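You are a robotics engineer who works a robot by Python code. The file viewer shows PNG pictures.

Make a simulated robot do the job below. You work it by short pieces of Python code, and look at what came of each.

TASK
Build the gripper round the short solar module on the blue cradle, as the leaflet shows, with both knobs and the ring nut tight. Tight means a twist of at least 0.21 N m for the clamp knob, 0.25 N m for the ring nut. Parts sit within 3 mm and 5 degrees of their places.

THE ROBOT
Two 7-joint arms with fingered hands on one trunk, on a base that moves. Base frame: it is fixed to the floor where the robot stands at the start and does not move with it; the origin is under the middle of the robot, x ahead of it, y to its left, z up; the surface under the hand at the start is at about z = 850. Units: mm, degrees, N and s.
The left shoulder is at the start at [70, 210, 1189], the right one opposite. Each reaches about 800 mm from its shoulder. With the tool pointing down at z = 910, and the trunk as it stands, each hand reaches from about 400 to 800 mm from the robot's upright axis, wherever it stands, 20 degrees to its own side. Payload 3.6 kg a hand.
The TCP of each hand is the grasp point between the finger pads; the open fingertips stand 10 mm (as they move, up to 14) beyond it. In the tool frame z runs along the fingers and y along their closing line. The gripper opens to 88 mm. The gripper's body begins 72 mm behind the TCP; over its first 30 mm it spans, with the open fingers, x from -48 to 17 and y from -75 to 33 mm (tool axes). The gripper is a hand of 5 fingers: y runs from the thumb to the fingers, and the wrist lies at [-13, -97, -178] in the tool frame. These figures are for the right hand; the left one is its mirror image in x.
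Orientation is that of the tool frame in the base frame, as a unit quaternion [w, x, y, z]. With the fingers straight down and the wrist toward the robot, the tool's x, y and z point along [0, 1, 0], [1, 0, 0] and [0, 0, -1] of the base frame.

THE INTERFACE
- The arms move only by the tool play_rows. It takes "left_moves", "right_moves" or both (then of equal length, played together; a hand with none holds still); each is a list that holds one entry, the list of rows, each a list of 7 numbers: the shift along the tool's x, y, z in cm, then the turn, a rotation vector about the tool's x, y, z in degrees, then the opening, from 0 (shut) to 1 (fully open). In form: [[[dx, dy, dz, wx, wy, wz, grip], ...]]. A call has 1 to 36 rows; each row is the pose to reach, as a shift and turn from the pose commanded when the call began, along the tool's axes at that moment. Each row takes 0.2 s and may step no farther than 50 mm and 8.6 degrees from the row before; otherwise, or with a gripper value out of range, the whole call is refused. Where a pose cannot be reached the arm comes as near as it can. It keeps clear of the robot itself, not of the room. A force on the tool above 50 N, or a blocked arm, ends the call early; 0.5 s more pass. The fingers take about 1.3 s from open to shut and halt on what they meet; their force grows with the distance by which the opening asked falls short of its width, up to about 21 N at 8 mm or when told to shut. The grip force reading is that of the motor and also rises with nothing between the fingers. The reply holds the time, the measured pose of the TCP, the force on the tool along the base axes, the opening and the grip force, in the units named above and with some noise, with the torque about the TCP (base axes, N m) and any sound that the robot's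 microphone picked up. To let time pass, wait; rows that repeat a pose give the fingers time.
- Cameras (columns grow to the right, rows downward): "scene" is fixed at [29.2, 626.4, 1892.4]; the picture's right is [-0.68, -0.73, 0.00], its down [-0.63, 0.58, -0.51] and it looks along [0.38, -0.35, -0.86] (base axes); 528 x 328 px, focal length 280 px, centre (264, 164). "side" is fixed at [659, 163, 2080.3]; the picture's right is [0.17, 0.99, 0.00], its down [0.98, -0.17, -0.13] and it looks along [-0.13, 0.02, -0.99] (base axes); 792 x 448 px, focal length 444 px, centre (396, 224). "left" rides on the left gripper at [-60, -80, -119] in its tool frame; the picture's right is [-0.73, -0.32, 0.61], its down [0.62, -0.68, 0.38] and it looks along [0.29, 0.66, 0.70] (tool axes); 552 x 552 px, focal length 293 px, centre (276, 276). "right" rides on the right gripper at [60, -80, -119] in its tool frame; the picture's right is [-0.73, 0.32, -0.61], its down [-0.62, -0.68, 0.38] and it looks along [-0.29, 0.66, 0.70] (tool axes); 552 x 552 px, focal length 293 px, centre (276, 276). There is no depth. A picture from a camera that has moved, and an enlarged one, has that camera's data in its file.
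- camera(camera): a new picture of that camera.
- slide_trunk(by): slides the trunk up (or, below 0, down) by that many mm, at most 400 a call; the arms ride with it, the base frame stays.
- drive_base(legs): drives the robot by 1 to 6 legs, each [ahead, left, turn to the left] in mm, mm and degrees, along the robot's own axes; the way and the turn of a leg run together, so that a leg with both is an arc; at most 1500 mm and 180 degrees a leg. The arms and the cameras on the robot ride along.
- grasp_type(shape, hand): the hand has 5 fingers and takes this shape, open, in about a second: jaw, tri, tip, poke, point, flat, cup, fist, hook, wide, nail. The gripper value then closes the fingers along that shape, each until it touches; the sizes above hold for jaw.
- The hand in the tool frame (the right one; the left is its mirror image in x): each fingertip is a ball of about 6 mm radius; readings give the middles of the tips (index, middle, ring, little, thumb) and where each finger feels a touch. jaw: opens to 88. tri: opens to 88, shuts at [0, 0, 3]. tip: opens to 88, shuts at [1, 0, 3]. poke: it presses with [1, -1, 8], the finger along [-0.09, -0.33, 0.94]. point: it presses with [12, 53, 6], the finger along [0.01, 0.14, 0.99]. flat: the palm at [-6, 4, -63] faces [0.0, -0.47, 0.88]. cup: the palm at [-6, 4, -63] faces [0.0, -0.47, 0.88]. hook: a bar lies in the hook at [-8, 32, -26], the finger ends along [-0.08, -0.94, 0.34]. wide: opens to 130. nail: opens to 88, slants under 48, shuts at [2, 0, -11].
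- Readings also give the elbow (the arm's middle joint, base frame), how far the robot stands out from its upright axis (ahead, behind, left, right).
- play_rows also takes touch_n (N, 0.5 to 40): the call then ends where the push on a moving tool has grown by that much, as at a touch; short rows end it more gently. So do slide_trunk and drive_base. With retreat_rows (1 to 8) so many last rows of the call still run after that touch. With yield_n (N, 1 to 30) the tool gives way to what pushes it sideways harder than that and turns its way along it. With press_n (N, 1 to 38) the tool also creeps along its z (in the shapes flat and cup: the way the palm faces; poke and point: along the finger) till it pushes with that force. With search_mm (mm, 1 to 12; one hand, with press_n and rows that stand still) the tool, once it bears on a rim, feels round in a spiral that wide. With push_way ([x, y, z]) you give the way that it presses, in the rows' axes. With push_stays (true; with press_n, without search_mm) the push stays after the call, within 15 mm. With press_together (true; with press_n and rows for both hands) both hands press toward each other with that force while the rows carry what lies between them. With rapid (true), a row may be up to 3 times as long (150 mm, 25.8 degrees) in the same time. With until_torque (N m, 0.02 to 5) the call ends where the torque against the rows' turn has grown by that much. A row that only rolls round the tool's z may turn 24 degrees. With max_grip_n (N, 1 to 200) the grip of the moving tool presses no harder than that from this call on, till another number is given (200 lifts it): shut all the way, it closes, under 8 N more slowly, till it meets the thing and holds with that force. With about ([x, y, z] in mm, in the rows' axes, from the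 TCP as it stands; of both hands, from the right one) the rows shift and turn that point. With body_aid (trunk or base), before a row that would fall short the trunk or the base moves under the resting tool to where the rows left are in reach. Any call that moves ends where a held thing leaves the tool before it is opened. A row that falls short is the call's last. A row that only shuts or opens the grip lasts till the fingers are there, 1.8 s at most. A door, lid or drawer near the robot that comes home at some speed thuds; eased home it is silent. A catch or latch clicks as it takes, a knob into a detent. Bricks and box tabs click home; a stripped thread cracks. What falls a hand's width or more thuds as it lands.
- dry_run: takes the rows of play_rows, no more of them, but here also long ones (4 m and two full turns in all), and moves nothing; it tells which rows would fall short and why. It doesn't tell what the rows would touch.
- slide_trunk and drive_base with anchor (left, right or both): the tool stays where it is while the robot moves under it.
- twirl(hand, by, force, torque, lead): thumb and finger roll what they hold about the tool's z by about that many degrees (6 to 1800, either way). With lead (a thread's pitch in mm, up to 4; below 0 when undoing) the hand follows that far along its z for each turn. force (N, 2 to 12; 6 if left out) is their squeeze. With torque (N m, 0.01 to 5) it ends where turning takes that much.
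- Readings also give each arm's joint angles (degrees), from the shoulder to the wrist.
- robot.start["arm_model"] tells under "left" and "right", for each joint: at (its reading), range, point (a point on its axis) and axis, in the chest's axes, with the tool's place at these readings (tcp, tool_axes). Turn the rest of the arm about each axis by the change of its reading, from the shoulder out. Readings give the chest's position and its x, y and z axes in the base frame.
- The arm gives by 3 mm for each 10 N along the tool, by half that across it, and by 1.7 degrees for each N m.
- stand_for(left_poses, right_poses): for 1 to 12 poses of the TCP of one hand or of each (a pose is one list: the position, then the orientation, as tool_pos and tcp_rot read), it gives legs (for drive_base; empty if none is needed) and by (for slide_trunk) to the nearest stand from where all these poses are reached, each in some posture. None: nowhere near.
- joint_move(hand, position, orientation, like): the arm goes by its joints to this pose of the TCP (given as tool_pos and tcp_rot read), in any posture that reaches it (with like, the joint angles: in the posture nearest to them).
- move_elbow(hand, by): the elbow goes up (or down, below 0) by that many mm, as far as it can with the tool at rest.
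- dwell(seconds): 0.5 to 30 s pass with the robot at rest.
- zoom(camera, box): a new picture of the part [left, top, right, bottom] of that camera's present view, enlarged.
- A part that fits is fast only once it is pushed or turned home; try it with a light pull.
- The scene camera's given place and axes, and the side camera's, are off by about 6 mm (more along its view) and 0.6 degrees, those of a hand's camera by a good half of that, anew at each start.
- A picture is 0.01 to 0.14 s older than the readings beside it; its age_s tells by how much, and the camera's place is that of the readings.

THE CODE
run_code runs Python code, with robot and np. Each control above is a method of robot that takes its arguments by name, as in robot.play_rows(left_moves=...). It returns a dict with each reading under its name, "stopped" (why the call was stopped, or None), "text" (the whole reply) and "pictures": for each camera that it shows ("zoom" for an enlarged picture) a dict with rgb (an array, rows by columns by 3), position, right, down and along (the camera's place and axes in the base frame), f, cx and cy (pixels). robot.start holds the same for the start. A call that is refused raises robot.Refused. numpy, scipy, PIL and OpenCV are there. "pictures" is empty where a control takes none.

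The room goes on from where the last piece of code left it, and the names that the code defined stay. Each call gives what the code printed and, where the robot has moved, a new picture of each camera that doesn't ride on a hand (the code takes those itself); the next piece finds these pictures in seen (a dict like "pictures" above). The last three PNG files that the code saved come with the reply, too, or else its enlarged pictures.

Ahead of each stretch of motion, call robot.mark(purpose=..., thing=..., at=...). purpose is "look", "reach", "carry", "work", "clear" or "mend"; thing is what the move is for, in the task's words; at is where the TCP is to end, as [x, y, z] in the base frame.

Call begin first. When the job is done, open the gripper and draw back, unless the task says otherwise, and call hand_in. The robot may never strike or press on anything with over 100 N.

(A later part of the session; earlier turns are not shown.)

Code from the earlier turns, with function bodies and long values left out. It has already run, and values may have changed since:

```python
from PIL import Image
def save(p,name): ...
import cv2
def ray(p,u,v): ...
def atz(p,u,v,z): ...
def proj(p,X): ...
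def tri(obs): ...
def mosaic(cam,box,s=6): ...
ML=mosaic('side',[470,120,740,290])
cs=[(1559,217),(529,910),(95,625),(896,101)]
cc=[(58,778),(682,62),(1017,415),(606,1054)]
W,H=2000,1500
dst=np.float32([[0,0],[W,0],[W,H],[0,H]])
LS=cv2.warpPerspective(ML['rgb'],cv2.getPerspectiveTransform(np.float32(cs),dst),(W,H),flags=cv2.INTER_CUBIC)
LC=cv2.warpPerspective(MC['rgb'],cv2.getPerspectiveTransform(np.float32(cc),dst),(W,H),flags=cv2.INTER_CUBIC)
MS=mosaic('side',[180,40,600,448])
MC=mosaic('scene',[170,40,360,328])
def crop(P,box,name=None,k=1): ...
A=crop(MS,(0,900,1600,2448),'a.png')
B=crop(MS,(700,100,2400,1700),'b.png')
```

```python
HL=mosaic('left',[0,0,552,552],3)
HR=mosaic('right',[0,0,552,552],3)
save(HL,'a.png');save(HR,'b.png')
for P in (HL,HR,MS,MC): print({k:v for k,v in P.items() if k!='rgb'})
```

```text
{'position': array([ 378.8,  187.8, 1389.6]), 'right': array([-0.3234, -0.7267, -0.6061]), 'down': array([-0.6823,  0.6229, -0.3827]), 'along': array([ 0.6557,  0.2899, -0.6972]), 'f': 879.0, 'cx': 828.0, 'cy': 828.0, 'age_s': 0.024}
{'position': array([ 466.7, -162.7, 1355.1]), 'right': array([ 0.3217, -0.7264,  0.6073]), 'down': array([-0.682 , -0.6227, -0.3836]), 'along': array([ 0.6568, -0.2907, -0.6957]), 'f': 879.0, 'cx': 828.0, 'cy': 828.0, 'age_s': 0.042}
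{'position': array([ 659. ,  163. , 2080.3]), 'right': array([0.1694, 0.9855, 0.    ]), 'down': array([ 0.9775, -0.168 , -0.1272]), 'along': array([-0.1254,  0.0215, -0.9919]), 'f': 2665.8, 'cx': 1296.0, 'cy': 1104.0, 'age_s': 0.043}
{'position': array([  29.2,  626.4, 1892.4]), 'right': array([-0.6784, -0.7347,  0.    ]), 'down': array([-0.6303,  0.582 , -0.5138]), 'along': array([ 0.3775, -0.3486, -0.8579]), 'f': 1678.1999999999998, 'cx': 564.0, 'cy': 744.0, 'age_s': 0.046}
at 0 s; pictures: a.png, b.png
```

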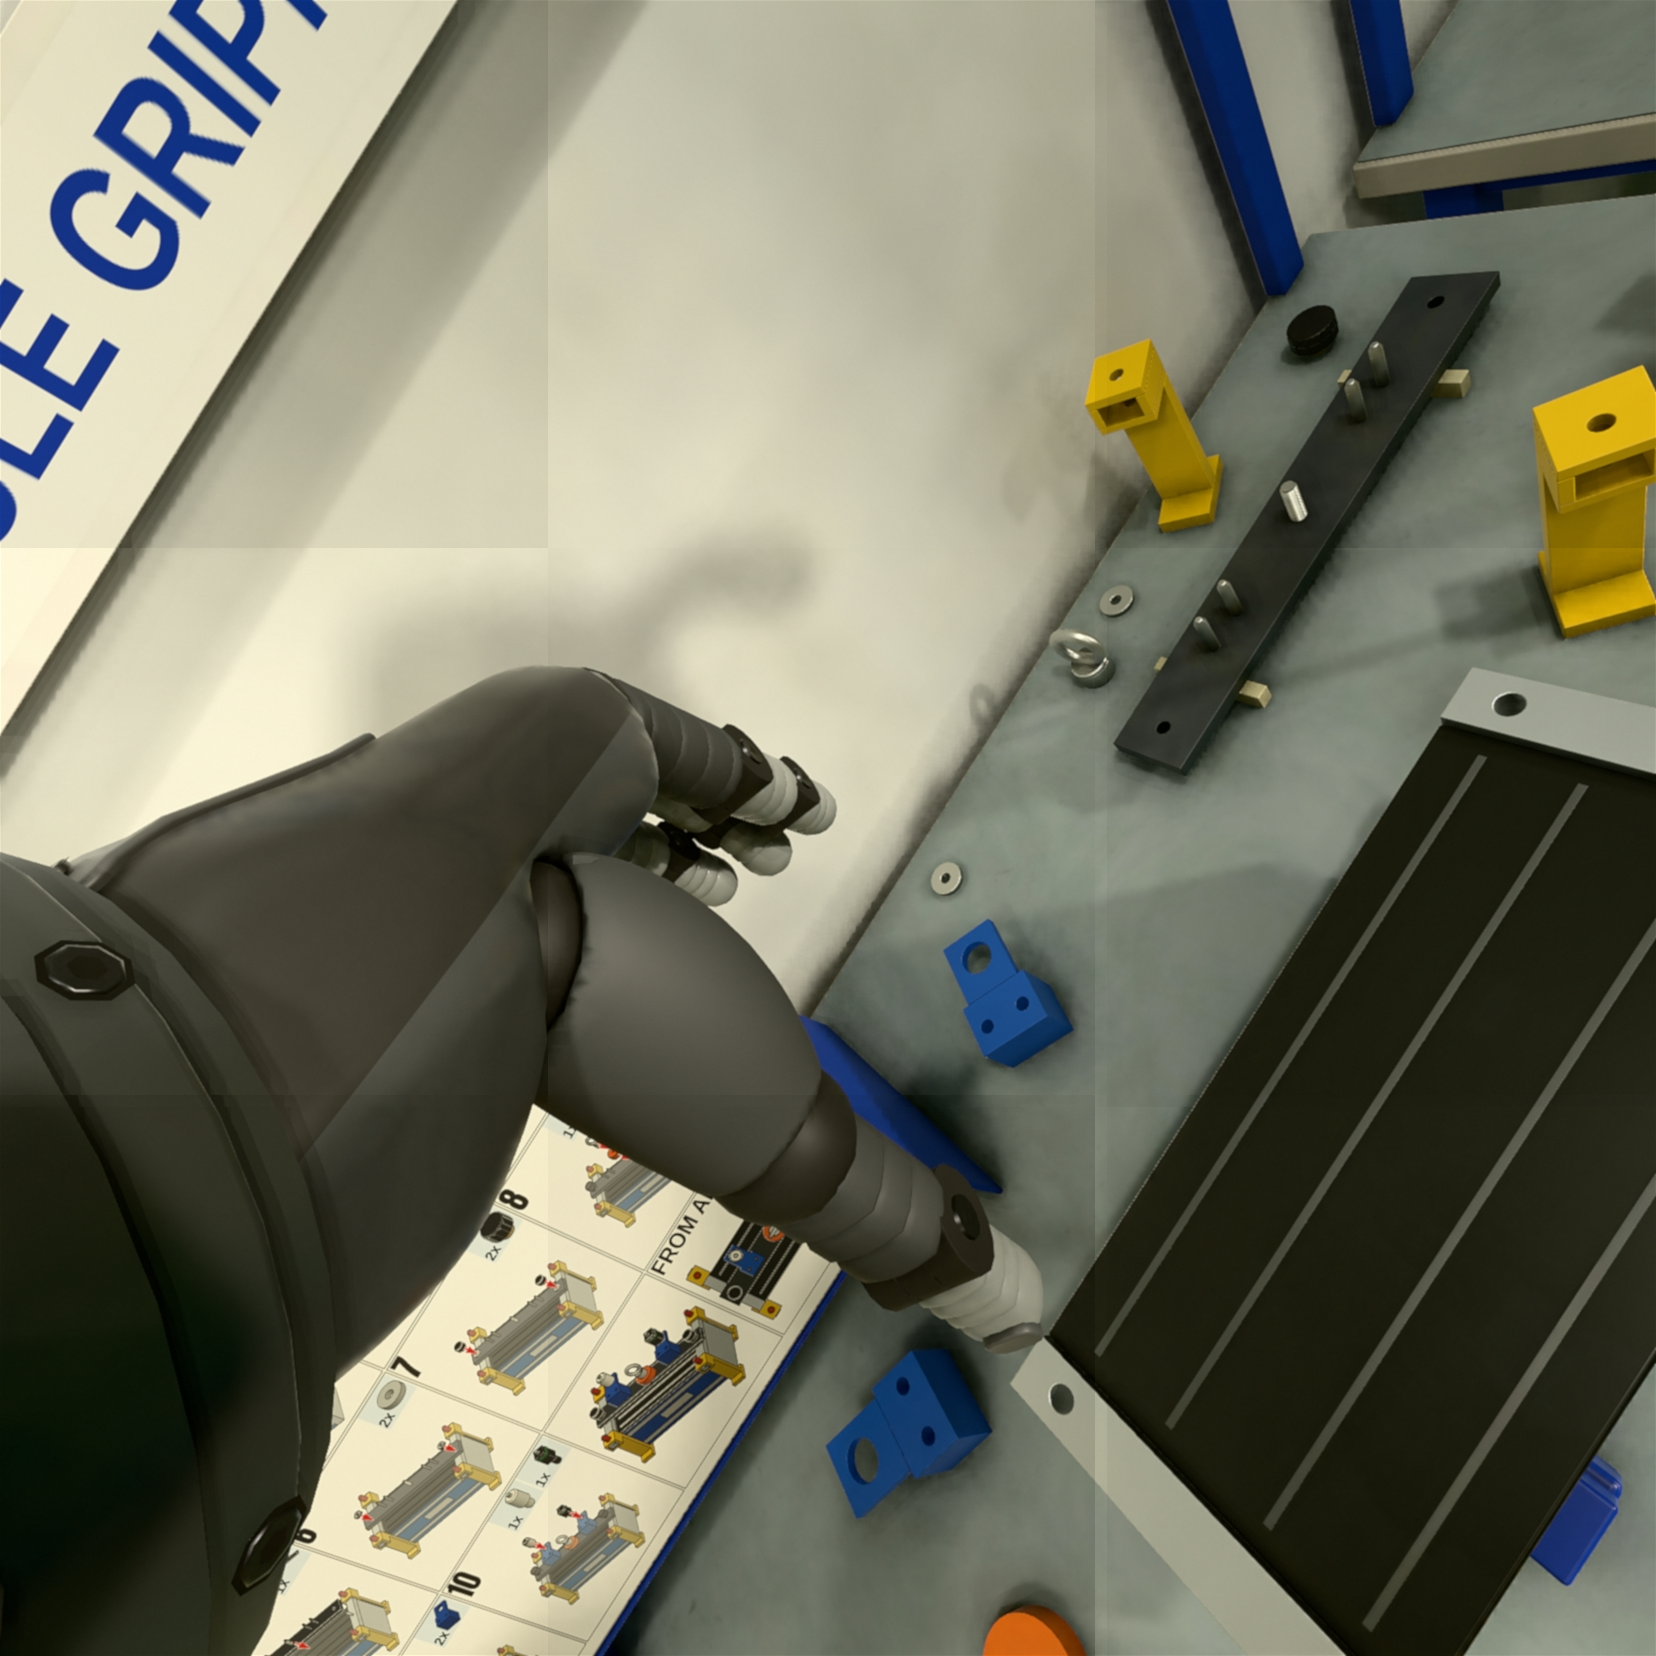

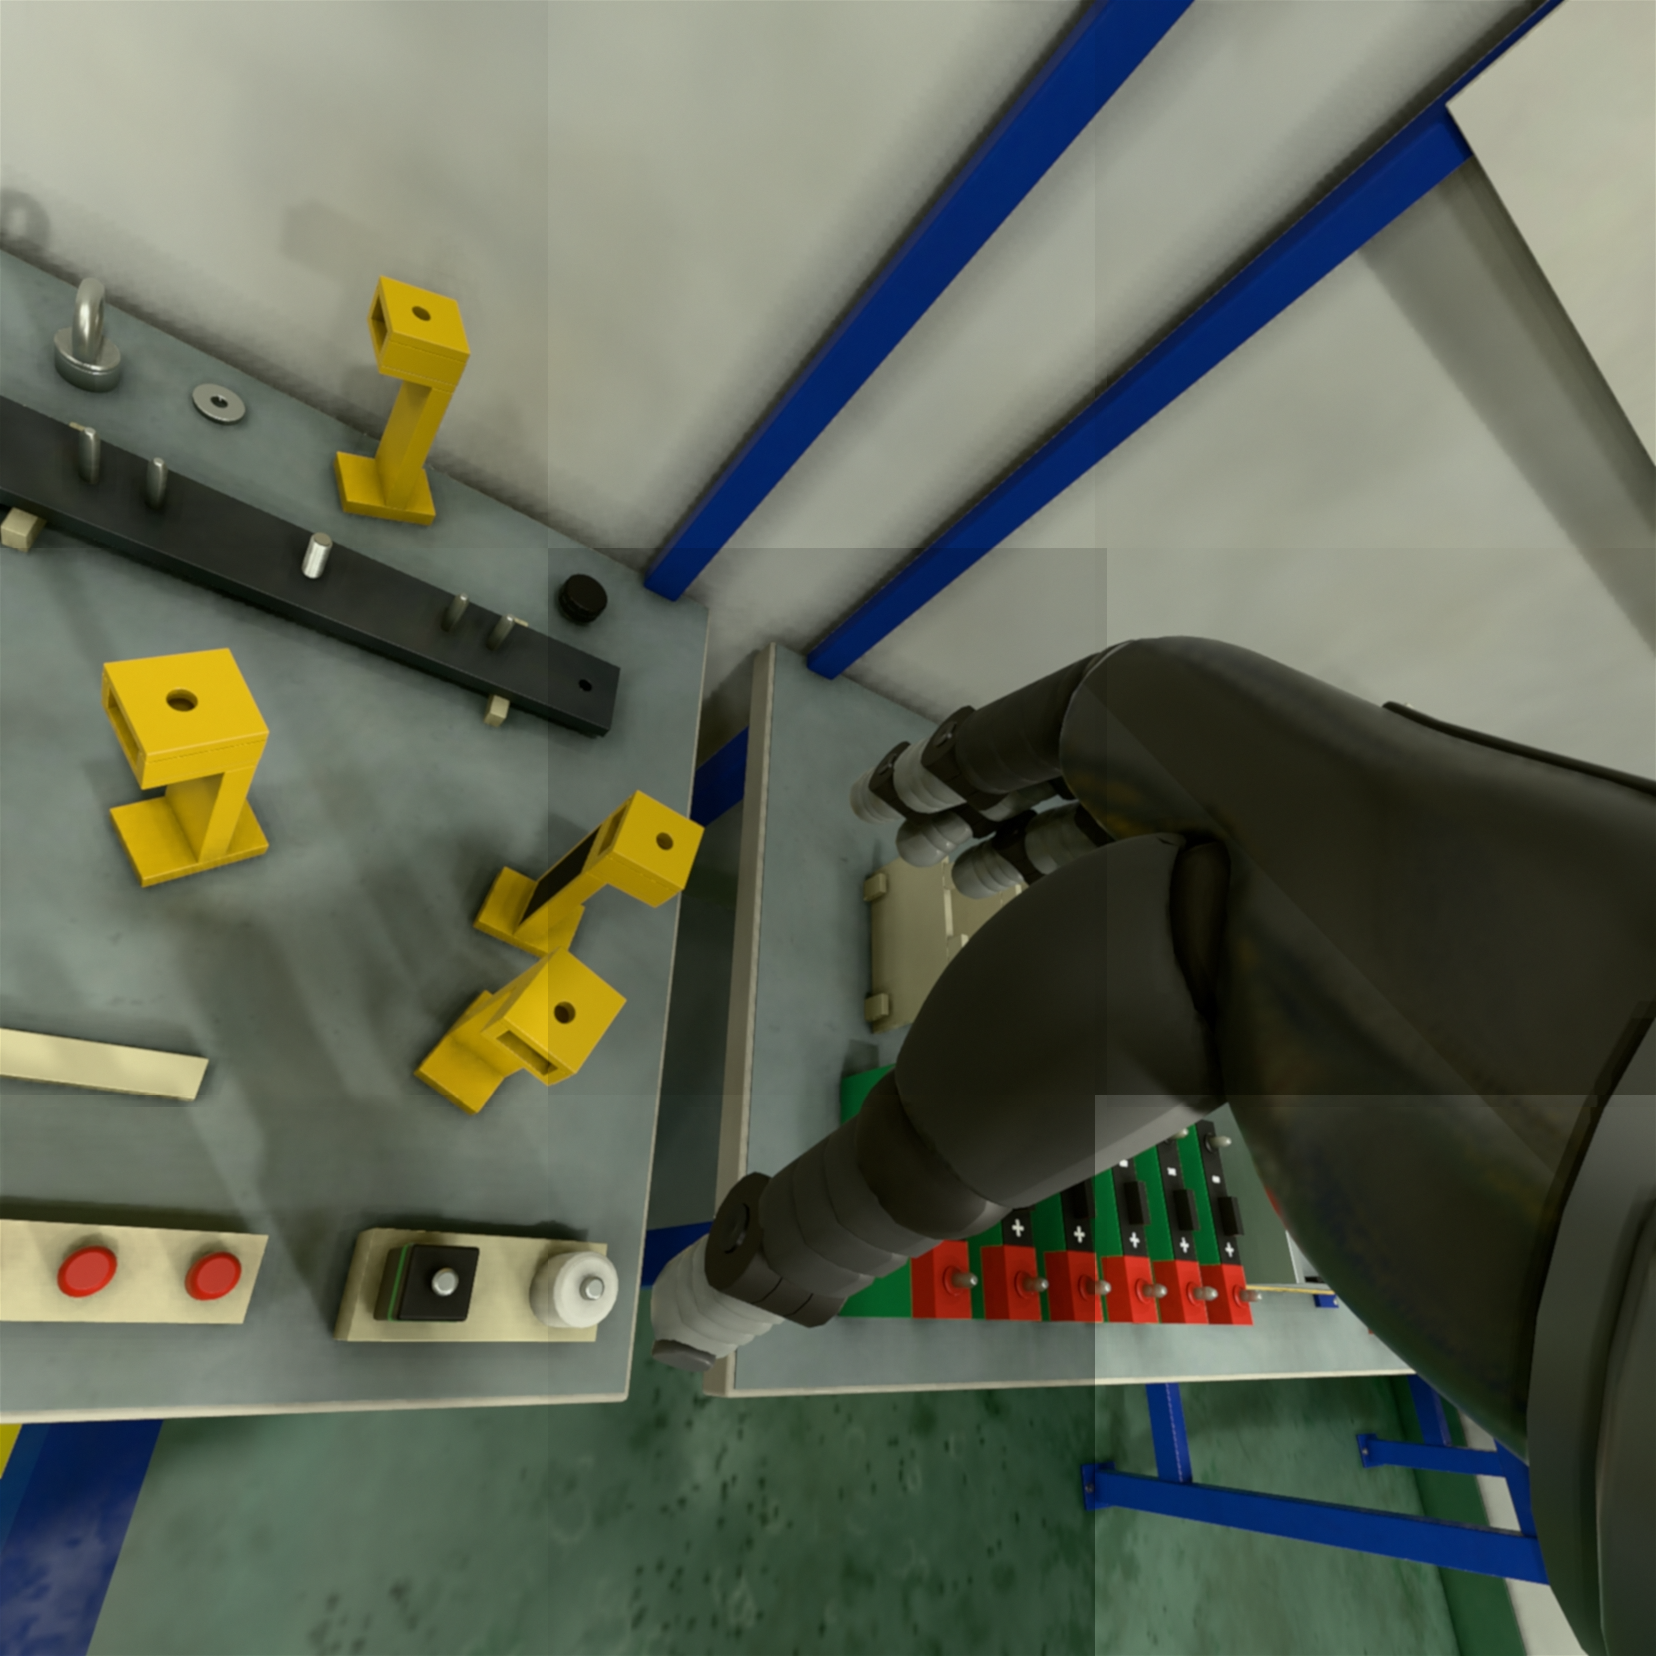

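```python
import time
from scipy.spatial.transform import Rotation as Rot
from scipy.optimize import least_squares
from scipy.ndimage import map_coordinates, gaussian_filter
np.set_printoptions(suppress=True,precision=2,linewidth=160)
for P,c in ((A,'side'),(B,'side'),(MS,'side'),(MC,'scene'),(HL,'left'),(HR,'right')): P['cam']=c
def rim(P,u,v,r,inner=False,n=48):
    """ellipse centre of a hole (or disc) of rough radius r px"""
    R=int(r*2+6); x0=max(int(u)-R,0);y0=max(int(v)-R,0)
    im=np.asarray(P['rgb'])[y0:int(v)+R,x0:int(u)+R].astype(float)
    im=gaussian_filter(im,(0.7,0.7,0))
    c=np.array([u-x0,v-y0],float)
    for it in range(2):
        th=np.linspace(0,2*np.pi,n,endpoint=False); rs=np.arange(0.3*r,1.55*r,0.25)
        X=c[0]+np.outer(np.cos(th),rs);Y=c[1]+np.outer(np.sin(th),rs)
        col=np.stack([map_coordinates(im[...,k],[Y,X],order=1,mode='nearest') for k in range(3)],-1)
        ref=np.median(col[:,:3] if inner else col[:,-4:],axis=(0,1))
        d=np.linalg.norm(col-ref,axis=-1)
        g=np.gradient(d,axis=1)*(1 if inner else -1)
        g=g/(np.minimum(d,200)+25)
        j=g.argmax(1); pts=np.stack([X[np.arange(n),j],Y[np.arange(n),j]],1).astype(np.float32)
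        best=None;rng=np.random.default_rng(0)
        for t in range(150):
            e=cv2.fitEllipse(pts[rng.choice(n,6,replace=False)])
            if not(0.5*r<min(e[1]) and max(e[1])<3.2*r): continue
            a=np.radians(e[2]);q=(pts-e[0])@np.array([[np.cos(a),-np.sin(a)],[np.sin(a),np.cos(a)]])
            res=abs(np.hypot(q[:,0]/e[1][0]*2,q[:,1]/e[1][1]*2)-1)*min(e[1])/2
            inl=res<0.8
            if best is None or inl.sum()>best.sum(): best=inl
        if best is None or best.sum()<6: return u,v,None
        e=cv2.fitEllipse(pts[best]); c=np.array(e[0])
    return c[0]+x0+0.5,c[1]+y0+0.5,(np.round(e[1],1),int(best.sum()))
OBS=[]
def add(name,P,u,v,r=None,inner=False,sig=1.0):
    if r:
        u2,v2,info=rim(P,u,v,r,inner)
        if info is None or np.hypot(u2-u,v2-v)>4: print('bad',name,P['cam'],u,v,round(u2,1),round(v2,1),info); sig*=2
        else: u,v=u2,v2
    OBS.append(dict(n=name,P={k:P[k] for k in P if k!='rgb'},u=u,v=v,sig=sig))
L=[('J1',[(A,746,593,12),(HL,1601,422,14),(HR,181,699,14)]),
('J2',[(A,285,636,12),(MC,861,200,6),(HR,564,1012,11)]),
('J3',[(A,327,888,12),(MC,764,136,6),(HR,664,841,9)]),
('J4',[(A,1057,1212,12),(MC,366,182,5),(HL,1116,374,7),(HR,421,313,9)]),
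('SpL',[(A,1294,737,11),(MC,385,481,6),(HL,1164,727,7)]),
('SpR',[(A,648,1163,11),(HL,1436,301,8),(HR,585,685,7)]),
('W1',[(A,1257,1054,10),(MC,322,376,5),(HL,1116,599,6),(HR,219,401,8)]),
('W2',[(B,1019,1529,10),(MC,166,606,5),(HL,946,878,5)]),
('MRF',[(A,990,347,13),(HL,1509,704,15)]),
('MLF',[(B,975,708,13),(MC,421,835,8),(HL,1061,1398,15)]),
('B1a',[(B,943,1226,11),(MC,287,686,6),(HL,1022,1003,7)]),
('B1b',[(B,1006,1219,11),(MC,253,707,6),(HL,987,1026,7)]),
('B1c',[(B,989,1326,25),(MC,233,655,15),(HL,976,957,17)]),
('B2a',[(B,1243,776,11),(MC,241,1015,7),(HL,927,1436,9)]),
('B2b',[(B,1267,833,11),(MC,208,991,7),(HL,903,1386,8)]),
('B2c',[(B,1348,770,25),(MC,173,1058,17),(HL,862,1460,20)]),
('Spacer',[(B,1197,562,11),(MC,344,1156,8)]),
('BarAr',[(B,970,341,11),(MC,578,1188,8)]),('BarAl',[(B,1316,124,11),(MC,430,1513,9)]),
('BarBr',[(B,1043,445,11),(MC,487,1147,8)]),('BarBl',[(B,1389,227,11),(MC,332,1464,9)]),
('SB',[(A,241,426,0),(MC,965,310,0),(HR,445,1281,0)]),
('SW',[(A,107,516,0),(MC,989,260,0),(HR,594,1288,0)]),
('Stud',[(A,967,957,0),(HL,1288,487,0),(HR,321,539,0)]),
]
for n,l in L:
    for P,u,v,r in l: add(n,P,u,v,r,sig=0.7 if r else 1.5)
CAMS=['side','scene','left','right']
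CE={c:np.zeros(6) for c in CAMS}
def corr(P,e=None):
    if e is None: e=CE[P['cam']]
    R=np.stack([P['right'],P['down'],P['along']],1)
    U,_,Vt=np.linalg.svd(R);R=U@Vt
    R2=R@Rot.from_rotvec(np.radians(e[3:])).as_matrix()
    Q=dict(P);Q['position']=np.array(P['position'])+R@e[:3];Q['right'],Q['down'],Q['along']=R2.T
    return Q
PRI=[]  # (name, xyz, sigma xyz)
PT={}
def BA(verbose=True):
    names=sorted({o['n'] for o in OBS}); pn={p[0] for p in PRI}
    names=[n for n in names if sum(o['n']==n for o in OBS)>1 or n in pn]
    ob=[o for o in OBS if o['n'] in names]
    for n in names:
        if n not in PT:
            PT[n]=np.array([p[1] for p in PRI if p[0]==n][0],float) if n in pn else tri([(corr(o['P']),o['u'],o['v']) for o in ob if o['n']==n])[0]
    x0=np.concatenate([CE[c] for c in CAMS]+[PT[n] for n in names])
    ci=np.array([CAMS.index(o['P']['cam']) for o in ob]);pi=np.array([names.index(o['n']) for o in ob])
    Rn=[]
    for o in ob:
        R=np.stack([o['P']['right'],o['P']['down'],o['P']['along']],1);U,_,Vt=np.linalg.svd(R);Rn.append(U@Vt)
    Rn=np.array(Rn);pos=np.array([o['P']['position'] for o in ob]);f=np.array([o['P']['f'] for o in ob])
    cxy=np.array([[o['P']['cx'],o['P']['cy']] for o in ob]);uv=np.array([[o['u'],o['v']] for o in ob]);sg=np.array([o['sig'] for o in ob])
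    sp=np.array([[4,4,8,.4,.4,.4]]*2+[[2.2,2.2,3,.25,.25,.25]]*2)
    def rep(x):
        e=x[:24].reshape(4,6);X=x[24:].reshape(-1,3)
        Xc=np.einsum('nij,ni->nj',Rn,X[pi]-pos)-e[ci,:3]
        Re=Rot.from_rotvec(np.radians(e[:,3:])).as_matrix()
        Xc=np.einsum('nij,ni->nj',Re[ci],Xc)
        return cxy+f[:,None]*Xc[:,:2]/Xc[:,2:]-uv
    def fun(x):
        X=x[24:].reshape(-1,3)
        return np.concatenate([(rep(x)/sg[:,None]).ravel(),(x[:24].reshape(4,6)/sp).ravel()]+[(X[names.index(p[0])]-p[1])/p[2] for p in PRI if p[0] in names])
    s=least_squares(fun,x0,loss='soft_l1',f_scale=2)
    for i,c in enumerate(CAMS): CE[c]=s.x[6*i:6*i+6]
    cov=np.linalg.inv(s.jac.T@s.jac);sd=np.sqrt(np.diag(cov))
    rr=rep(s.x)
    for i,n in enumerate(names):
        PT[n]=s.x[24+3*i:27+3*i]
        if verbose is True or (verbose and n in verbose): print(n,PT[n],'sd',sd[24+3*i:27+3*i].round(1),' '.join(f"{ob[k]['P']['cam'][:2]}:{np.hypot(*rr[k]):.1f}" for k in np.where(pi==i)[0]))
    for c in CAMS: print(c,CE[c])
    print('rms',np.sqrt(np.mean((rr/sg[:,None])**2)))
BA()
```

```text
B1a [631.51 328.93 886.65] sd [3.1 2.8 4.1] si:0.0 sc:0.1 le:0.0
B1b [632.97 357.01 886.59] sd [3.1 2.9 4.1] si:0.1 sc:0.1 le:0.1
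B1c [678.27 340.53 886.02] sd [3.2 2.8 4.2] si:0.0 sc:0.1 le:0.1
B2a [453.93 502.87 886.62] sd [2.9 3.4 4.2] si:0.1 sc:0.1 le:0.1
B2b [481.56 508.   886.41] sd [2.9 3.5 4.2] si:0.1 sc:0.1 le:0.0
B2c [459.28 550.76 886.1 ] sd [2.9 3.7 4.2] si:0.1 sc:0.3 le:0.3
BarAl [152.38 600.64 886.53] sd [3.2 4.  4.7] si:0.0 sc:0.0
BarAr [228.94 419.54 886.95] sd [2.8 3.1 4.4] si:0.1 sc:0.1
BarBl [207.81 624.04 886.37] sd [3.1 4.  4.6] si:0.0 sc:0.0
BarBr [284.33 442.99 886.82] sd [2.8 3.2 4.3] si:0.1 sc:0.2
J1 [637.21 -54.82 994.91] sd [2.8 2.1 3.6] si:0.2 le:0.1 ri:0.1
J2 [ 622.04 -239.55  995.88] sd [2.9 2.6 3.8] si:0.2 sc:0.2 ri:0.1
J3 [ 723.25 -235.94  995.54] sd [3.3 2.7 3.8] si:0.1 sc:0.1 ri:0.1
J4 [895.75  29.83 993.82] sd [3.9 2.3 3.8] si:0.2 sc:0.5 le:0.1 ri:0.2
MLF [425.57 367.38 997.31] sd [2.5 2.7 3.5] si:0.0 sc:0.0 le:0.0
MRF [556.37  58.07 997.62] sd [2.6 2.  3.5] si:0.1 le:0.1
SB [ 527.51 -272.12  928.55] sd [2.8 2.9 4.6] si:0.4 sc:0.3 ri:0.4
SW [ 554.86 -337.04  920.25] sd [2.9 3.3 4.9] si:0.4 sc:0.4 ri:0.6
SpL [739.5  151.49 872.98] sd [3.4 2.4 4.3] si:0.0 sc:0.1 le:0.0
SpR [ 870.29 -157.71  873.75] sd [4.1 2.7 4.6] si:0.1 le:0.1 ri:0.1
Spacer [346.09 508.76 864.8 ] sd [2.9 3.5 4.4] si:0.1 sc:0.1
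Stud [804.48  -2.68 903.56] sd [3.7 2.4 4.3] si:0.3 le:0.1 ri:0.4
W1 [875.24 110.51 851.52] sd [4.1 2.5 4.6] si:0.2 sc:0.3 le:0.1 ri:0.1
W2 [771.24 341.45 850.89] sd [3.6 3.  4.4] si:0.0 sc:0.0 le:0.0
side [ 2.75 -0.06  0.09  0.14  0.05  0.23]
scene [ 3.78  3.28  1.94 -0.02  0.14 -0.35]
left [-1.14 -2.28 -4.26  0.26 -0.17  0.35]
right [-1.57  0.11  3.84 -0.18  0.   -0.22]
rms 0.14349765178555915
at 0 s; pictures: none, as the robot has not moved
```

```python
d=PT['MLF']-PT['MRF']; TH=np.degrees(np.arctan2(d[1],d[0]))-90
def Rz(a): return Rot.from_euler('z',a,degrees=True).as_matrix()
u,v,_=rim(A,847,121,13); MRN=atz(corr(A),u,v,997.5); print(TH,MRN,np.linalg.norm(MRN-PT['MRF']))
O=(MRN+PT['MLF'])/2;O[2]=0
def T2B(p): return np.asarray(p,float)@Rz(TH).T+O
def B2T(p): return (np.asarray(p,float)-O)@Rz(TH)
print(O)
for n in PT: print(n,B2T(PT[n]))
def tz(P,u,v,z): return B2T(atz(corr(P),u,v,z))
def tt(*obs):
    X,r=tri([(corr(P),u,v) for P,u,v in obs]); return B2T(X),np.round([np.hypot(*k) for k in r],1)
def ortho(P,c,z,half,k=6,name=None,step=10):
    """top view in the table frame: up=+x(away), left=+y"""
    hx,hy=(half,half) if np.isscalar(half) else half
    xs=c[0]+hx-(np.arange(int(2*hx*k))+.5)/k; ys=c[1]+hy-(np.arange(int(2*hy*k))+.5)/k
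    X,Y=np.meshgrid(xs,ys,indexing='ij')
    uv=proj(corr(P),T2B(np.stack([X,Y,np.full_like(X,z)],-1))).astype(np.float32)-0.5
    im=cv2.remap(np.asarray(P['rgb']),uv[...,0],uv[...,1],cv2.INTER_CUBIC)
    for x in np.arange(np.ceil((c[0]-hx)/step)*step,c[0]+hx,step):
        r=int((c[0]+hx-x)*k);cv2.line(im,(0,r),(8,r),(0,255,255),1);cv2.putText(im,str(int(x)),(10,r+4),0,0.4,(0,255,255),1)
        for y in np.arange(np.ceil((c[1]-hy)/step)*step,c[1]+hy,step):
            q=int((c[1]+hy-y)*k);cv2.circle(im,(q,r),1,(255,0,255),-1)
    for y in np.arange(np.ceil((c[1]-hy)/step)*step,c[1]+hy,step):
        q=int((c[1]+hy-y)*k);cv2.line(im,(q,0),(q,8),(0,255,255),1);cv2.putText(im,str(int(y)),(q-12,20),0,0.4,(0,255,255),1)
    if name: Image.fromarray(im).save(name)
    return im
print('table corners',tz(A,15,497,846.5),tz(B,1420,0,846.5), tz(A,1599,927,846.5))
print('module corners',tz(A,798,98,997.5),tz(A,989,404,997.5),tz(B,1026,732,997.5),tz(A,849,67,997.5))
print('module end bottom', tt((MC,398,922),(MC,398,922),(B,1003,770))) 
print('robot',B2T([0,0,0]))
crop(HR,(80,620,720,1140),'a.png',2.5);crop(MS,(200,1400,900,1900),'b.png',2.3)
crop(MC,(330,780,700,1100),'c.png',4)
```

```text
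22.922733284571294 [454.64  14.99 997.5 ] 110.47752133439572
[440.1  191.18   0.  ]
B1a [229.95  52.32 886.65]
B1b [242.23  77.61 886.59]
B1c [277.53  44.78 886.02]
B2a [134.14 281.69 886.62]
B2b [161.58 275.65 886.41]
B2c [157.72 323.71 886.1 ]
BarAl [-105.52  489.19  886.53]
BarAr [-105.55  292.57  886.95]
BarBl [-45.35 489.15 886.37]
BarBr [-45.4  292.59 886.82]
J1 [  85.73 -303.35  994.91]
J2 [  -0.2  -467.58  995.88]
J3 [  94.43 -503.67  995.54]
J4 [ 356.83 -326.08  993.82]
MLF [ 55.24 167.94 997.31]
MRF [  55.24 -167.88  997.62]
SB [ -99.94 -460.76  928.55]
SW [-100.04 -531.21  920.25]
SpL [ 260.3  -153.17  872.98]
SpR [ 260.32 -488.9   873.75]
Spacer [ 37.11 329.11 864.8 ]
Stud [ 260.1  -320.47  903.56]
W1 [ 369.35 -243.79  851.52]
W2 [363.52   9.43 850.89]
table corners [-149.13 -589.47  846.5 ] [-140.68  588.89  846.5 ] [407.04 -84.75 846.5 ]
module corners [ -74.9  -179.85  997.5 ] [  74.48 -180.61  997.5 ] [ 74.81 180.14 997.5 ] [ -74.53 -155.42  997.5 ]
module end bottom (array([ 71.3 , 186.97, 898.28]), array([1.5, 1.5, 4.4]))
robot [-479.81   -4.67    0.  ]
at 0 s; pictures: a.png, b.png, c.png
```

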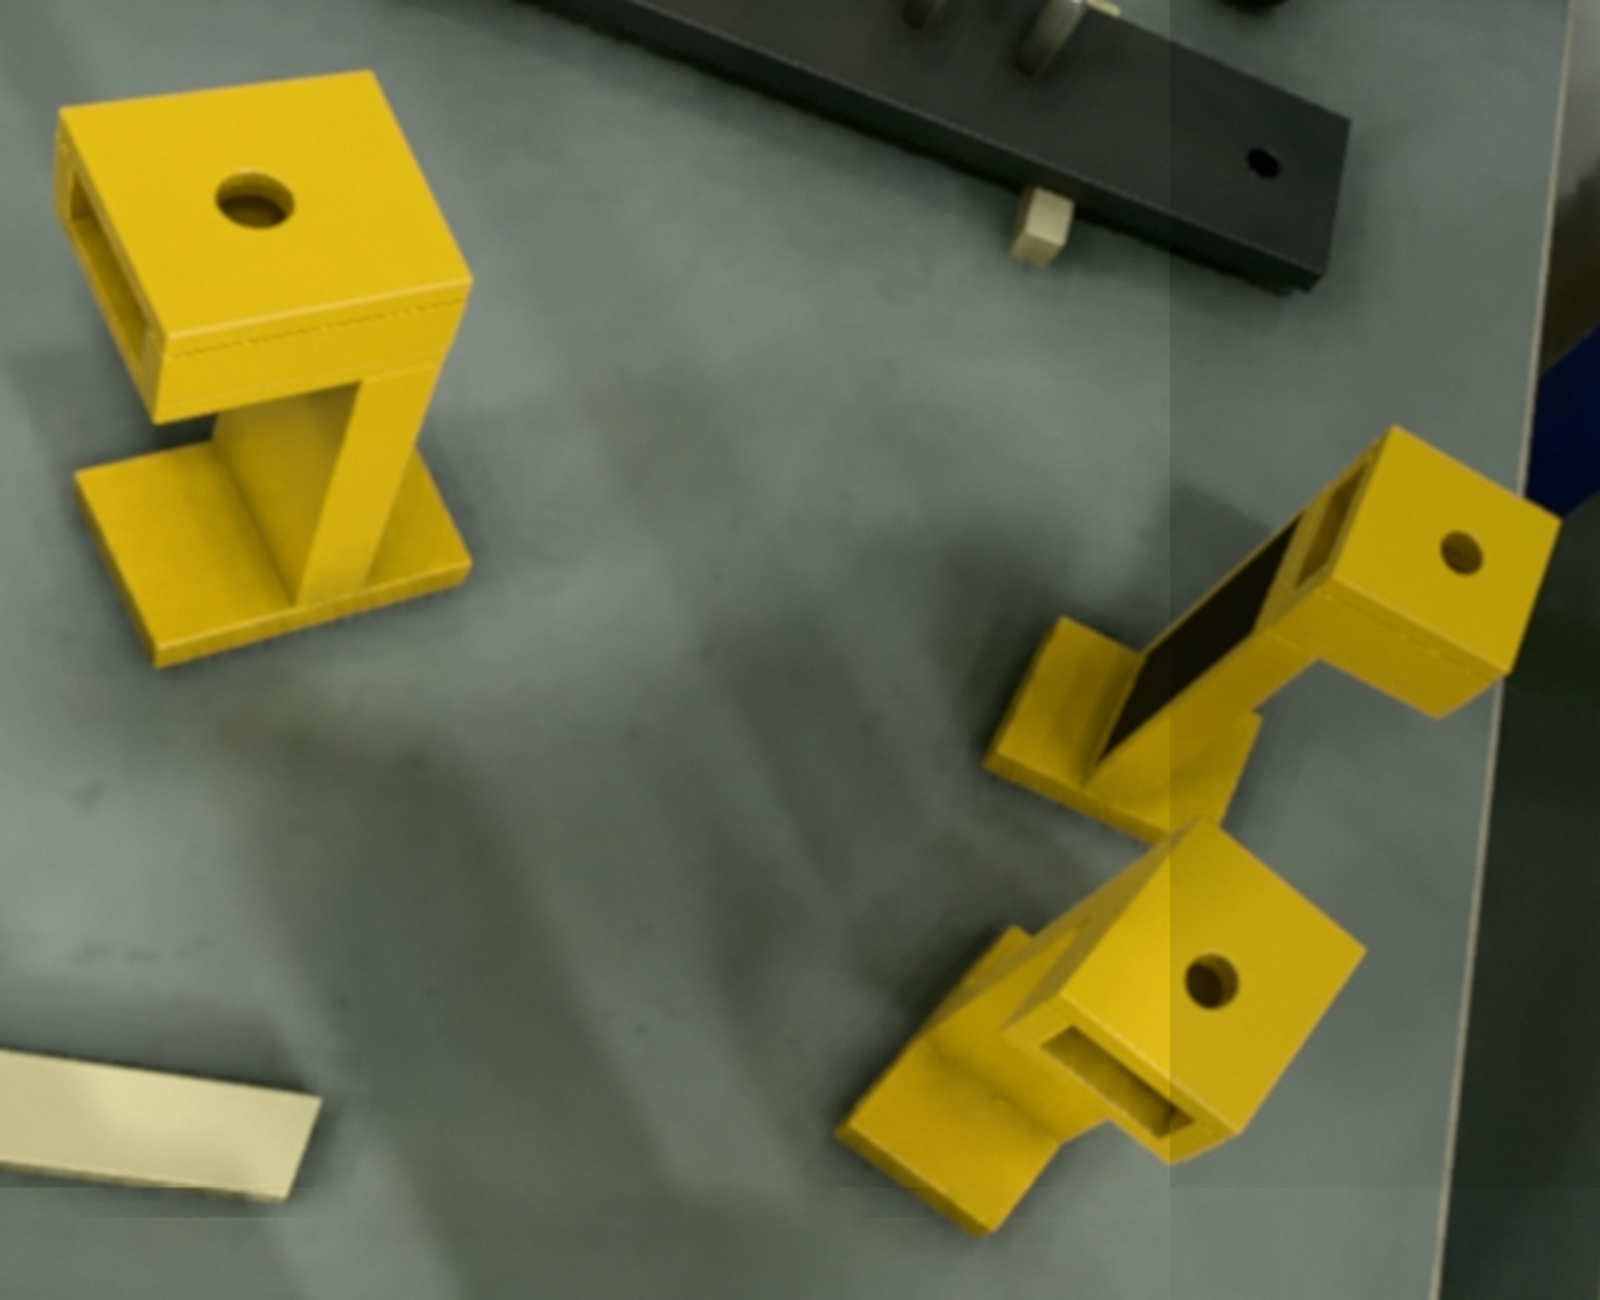

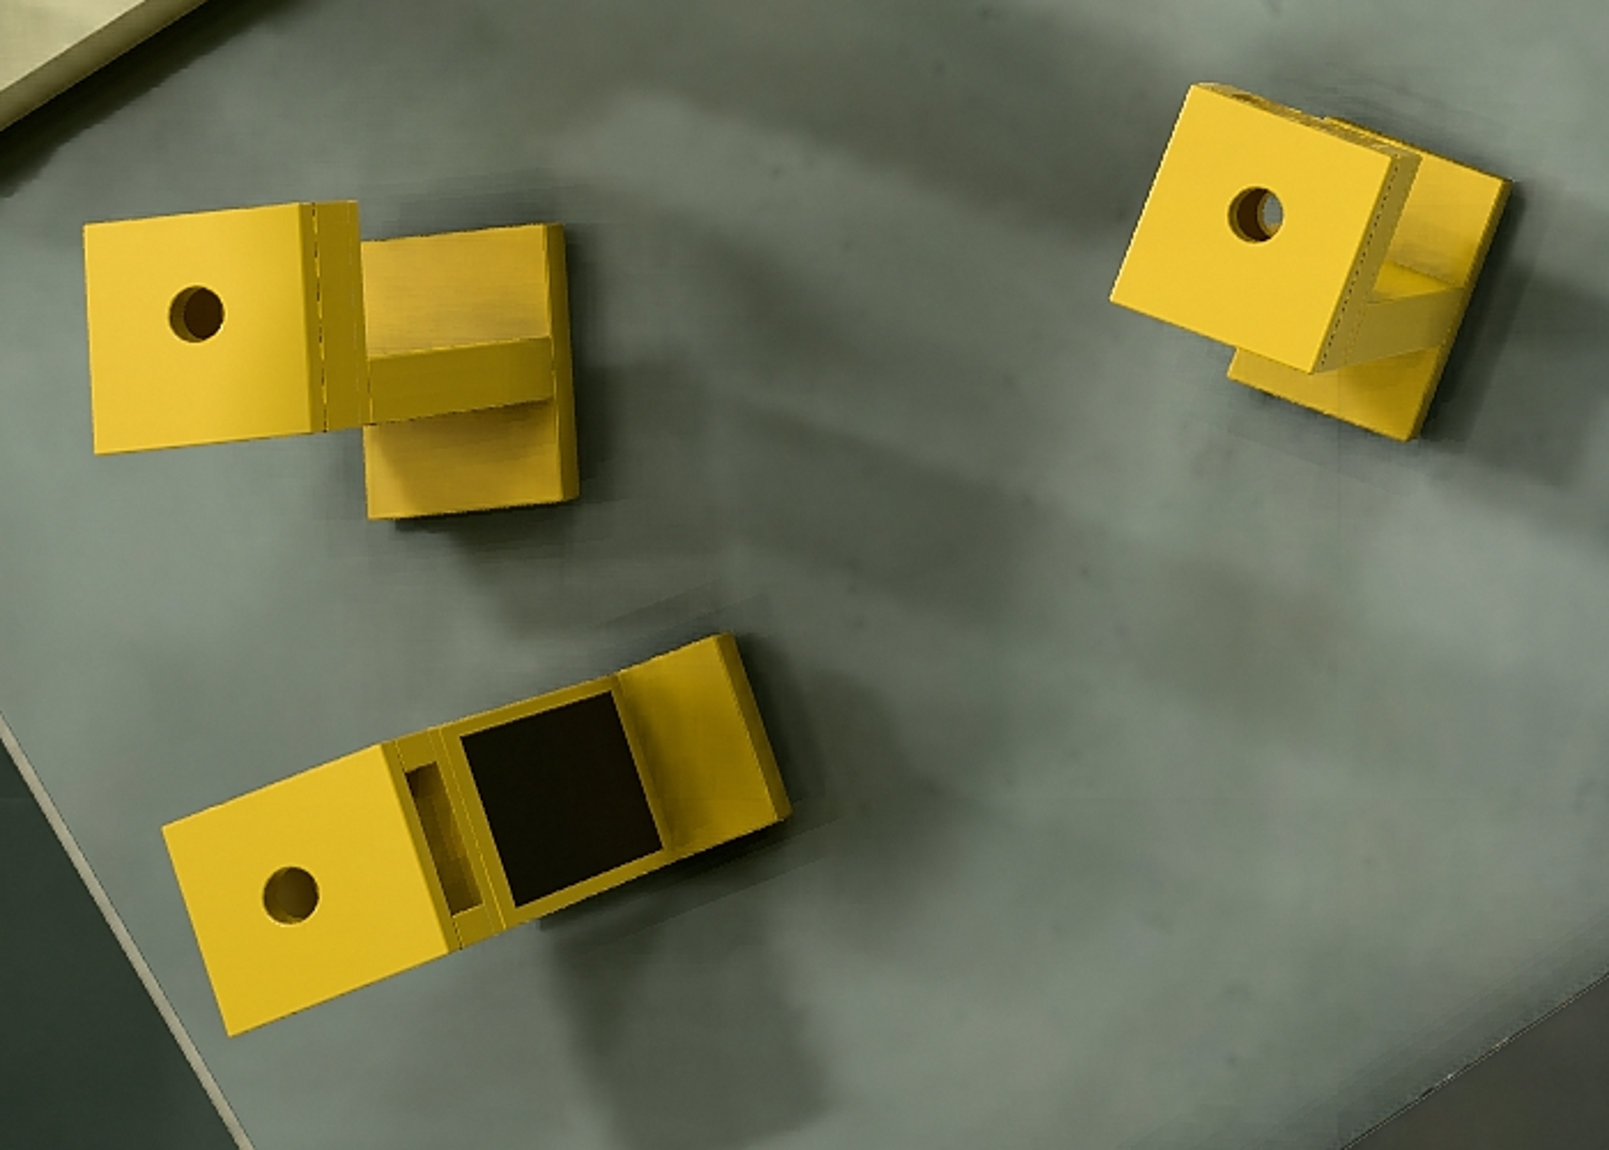

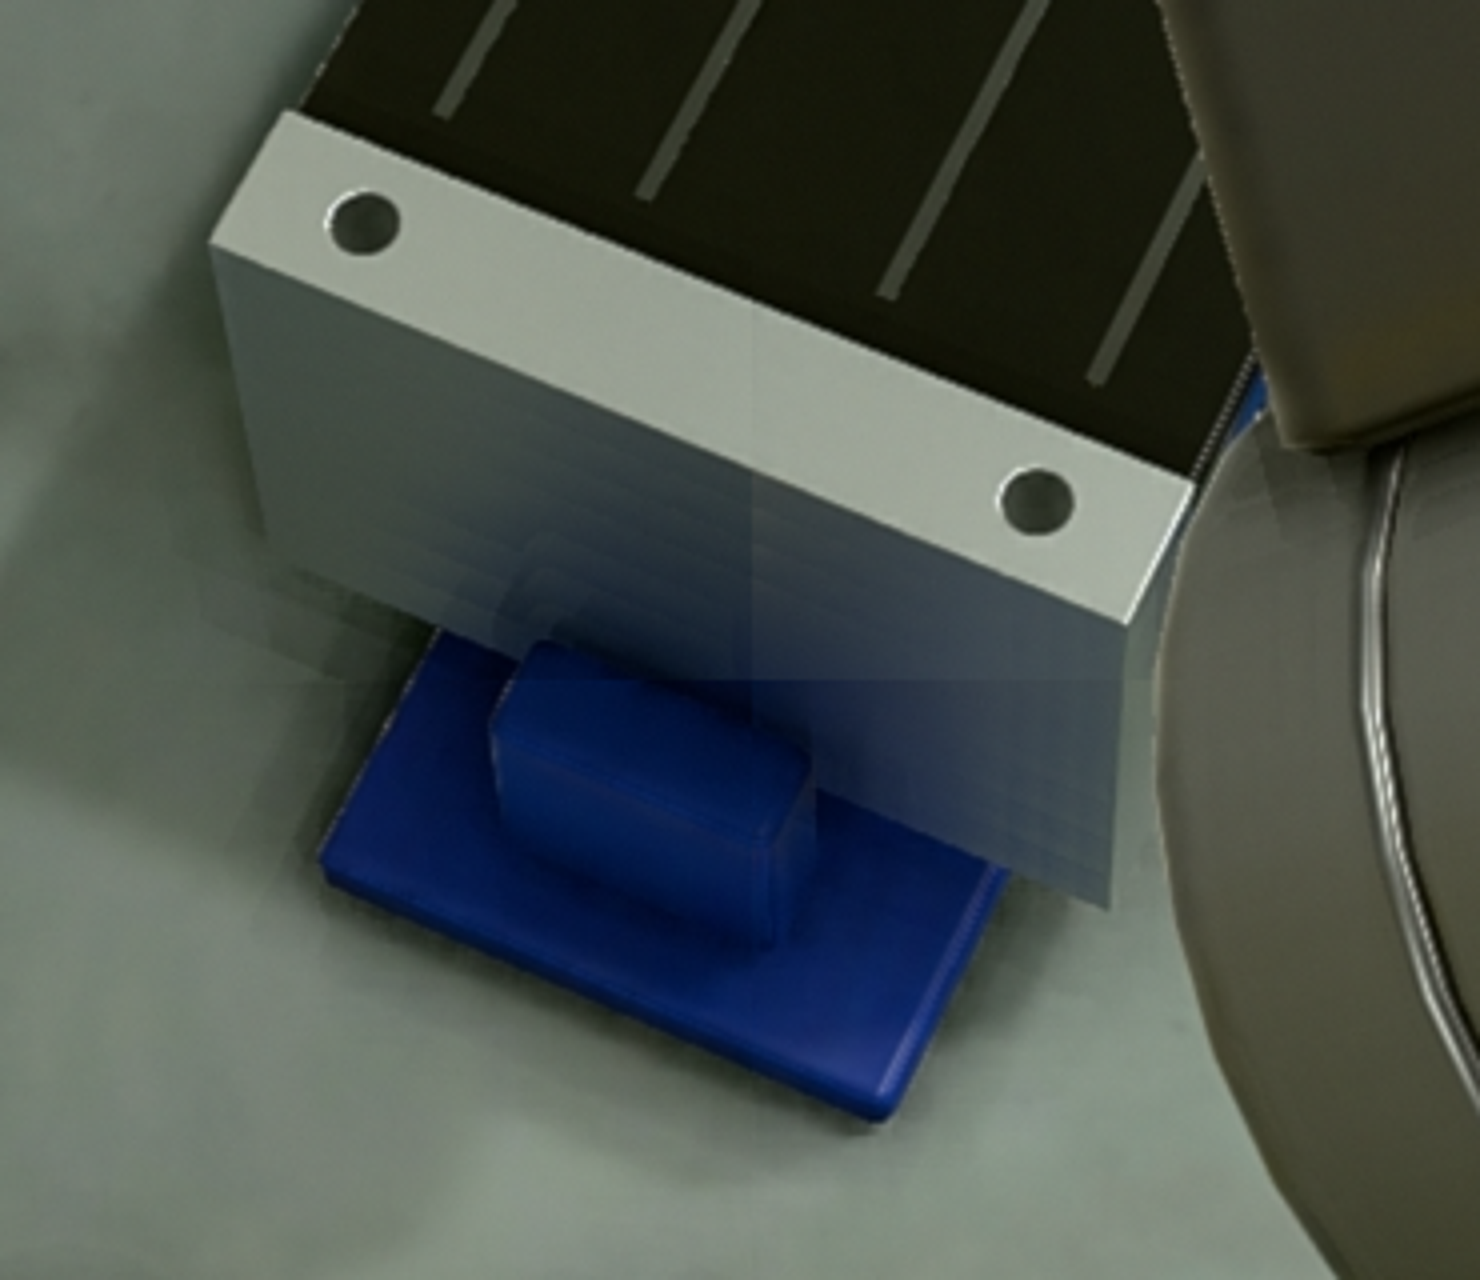

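```python
JR=crop(HR,(80,620,720,1140),None,2.5);JS=crop(MS,(200,1400,900,1900),None,2.3);CM=crop(MC,(330,780,700,1100),None,4)
for a,b in [((1311,373),(373,71)),((1112,300),(472,278)),((1191,85),(163,337)),((1392,154),(61,107)),((1508,180),(77,473)),((1228,375),(471,563))]:
    print(tt((JS,*a),(JR,*b)))
def vz(P,u,v,xy):
    o,d=ray(corr(P),u,v);o=B2T(o);d=d@Rz(TH)
    t=((np.array(xy)-o[:2])@d[:2])/(d[:2]@d[:2]);return o+t*d
c=tt((JS,1191,85),(JR,163,337))[0]
print('sleeve bottom',vz(JR,157,423,c[:2]))
c=tt((JS,1228,375),(JR,471,563))[0]
print('foot bottom',vz(JR,465,581,c[:2]))
JT={}
for n,cs in dict(J1=[(1191,85),(1392,154),(1311,373),(1112,300)],J2=[(83,226),(300,203),(311,432),(96,454)],J3=[(162,828),(229,1036),(447,953),(381,744)]).items():
    p=np.array([tz(JS,*c,PT[n][2]) for c in cs]); print(n,p[:,:2].ravel(),np.linalg.norm(p-np.roll(p,1,0),axis=1))
    inn=(p[2]+p[3]-p[0]-p[1]); print(' inward heading',np.degrees(np.arctan2(inn[1],inn[0])),'centre',p.mean(0),'hole',B2T(PT[n]))
p=np.array([tz(A,*c,PT['J4'][2]) for c in [(1043,1149),(1122,1202),(1066,1290),(987,1235)]]);inn=(p[2]+p[3]-p[0]-p[1]); print('J4 inward heading',np.degrees(np.arctan2(inn[1],inn[0])),'centre',p.mean(0),'hole',B2T(PT['J4']))
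print('module bottom',vz(CM,1110,910,(-75,180)),vz(CM,1127,624,(-75,180)))
c=tz(JS,447,953,995.5);c2=tz(JS,381,744,995.5)
for nm,(u,v),f in [('slot top',(453,915),.165),('slot bot',(482,905),.165)]: print(nm,vz(JS,u,v,(c+(c2-c)*f)[:2]))
print('slot w',tz(JS,453,915,989),tz(JS,406,772,989))
ortho(MS,(-75,390),886.7,(70,130),6,'a.png')
crop(MC,(280,1090,640,1580),'b.png',3)
crop(HL,(1030,250,1530,800),'c.png',3)
```

```text
(array([ 114.27, -309.72,  995.12]), array([1.3, 1.6]))
(array([  84.6 , -332.21,  995.3 ]), array([0.6, 0.7]))
(array([  60.09, -300.76,  995.61]), array([2.2, 3.2]))
(array([  89.82, -278.  ,  996.05]), array([2., 3.]))
(array([  93.64, -282.98,  858.37]), array([2.3, 3. ]))
(array([  96.01, -348.54,  859.87]), array([0.8, 0.8]))
sleeve bottom [  60.19 -301.26  965.85]
foot bottom [  95.99 -349.02  850.1 ]
J1 [  60.15 -301.22   89.57 -277.87  114.18 -309.56   84.54 -332.2 ] [39.43 37.56 40.13 37.3 ]
 inward heading -51.98381630052144 centre [  87.11 -305.21  994.91] hole [  85.73 -303.35  994.91]
J2 [ -24.11 -476.49   -6.93 -442.62   28.26 -460.91   11.19 -494.23] [39.51 37.98 39.67 37.44]
 inward heading -27.068110134346693 centre [   2.1  -468.56  995.88] hole [  -0.2  -467.58  995.88]
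J3 [  72.54 -516.62  109.11 -524.48  117.48 -485.94   80.82 -477.67] [39.82 37.41 39.44 37.57]
 inward heading 77.87587411344647 centre [  94.99 -501.18  995.54] hole [  94.43 -503.67  995.54]
J4 inward heading -66.26679095393389 centre [ 358.08 -328.44  993.82] hole [ 356.83 -326.08  993.82]
module bottom [-75.07 179.97 888.45] [-74.55 180.16 997.7 ]
slot top [ 111.91 -484.69  987.23]
slot bot [ 112.1  -484.73  972.1 ]
slot w [ 112.04 -484.08  989.  ] [  86.64 -478.65  989.  ]
at 0 s; pictures: a.png, b.png, c.png
```

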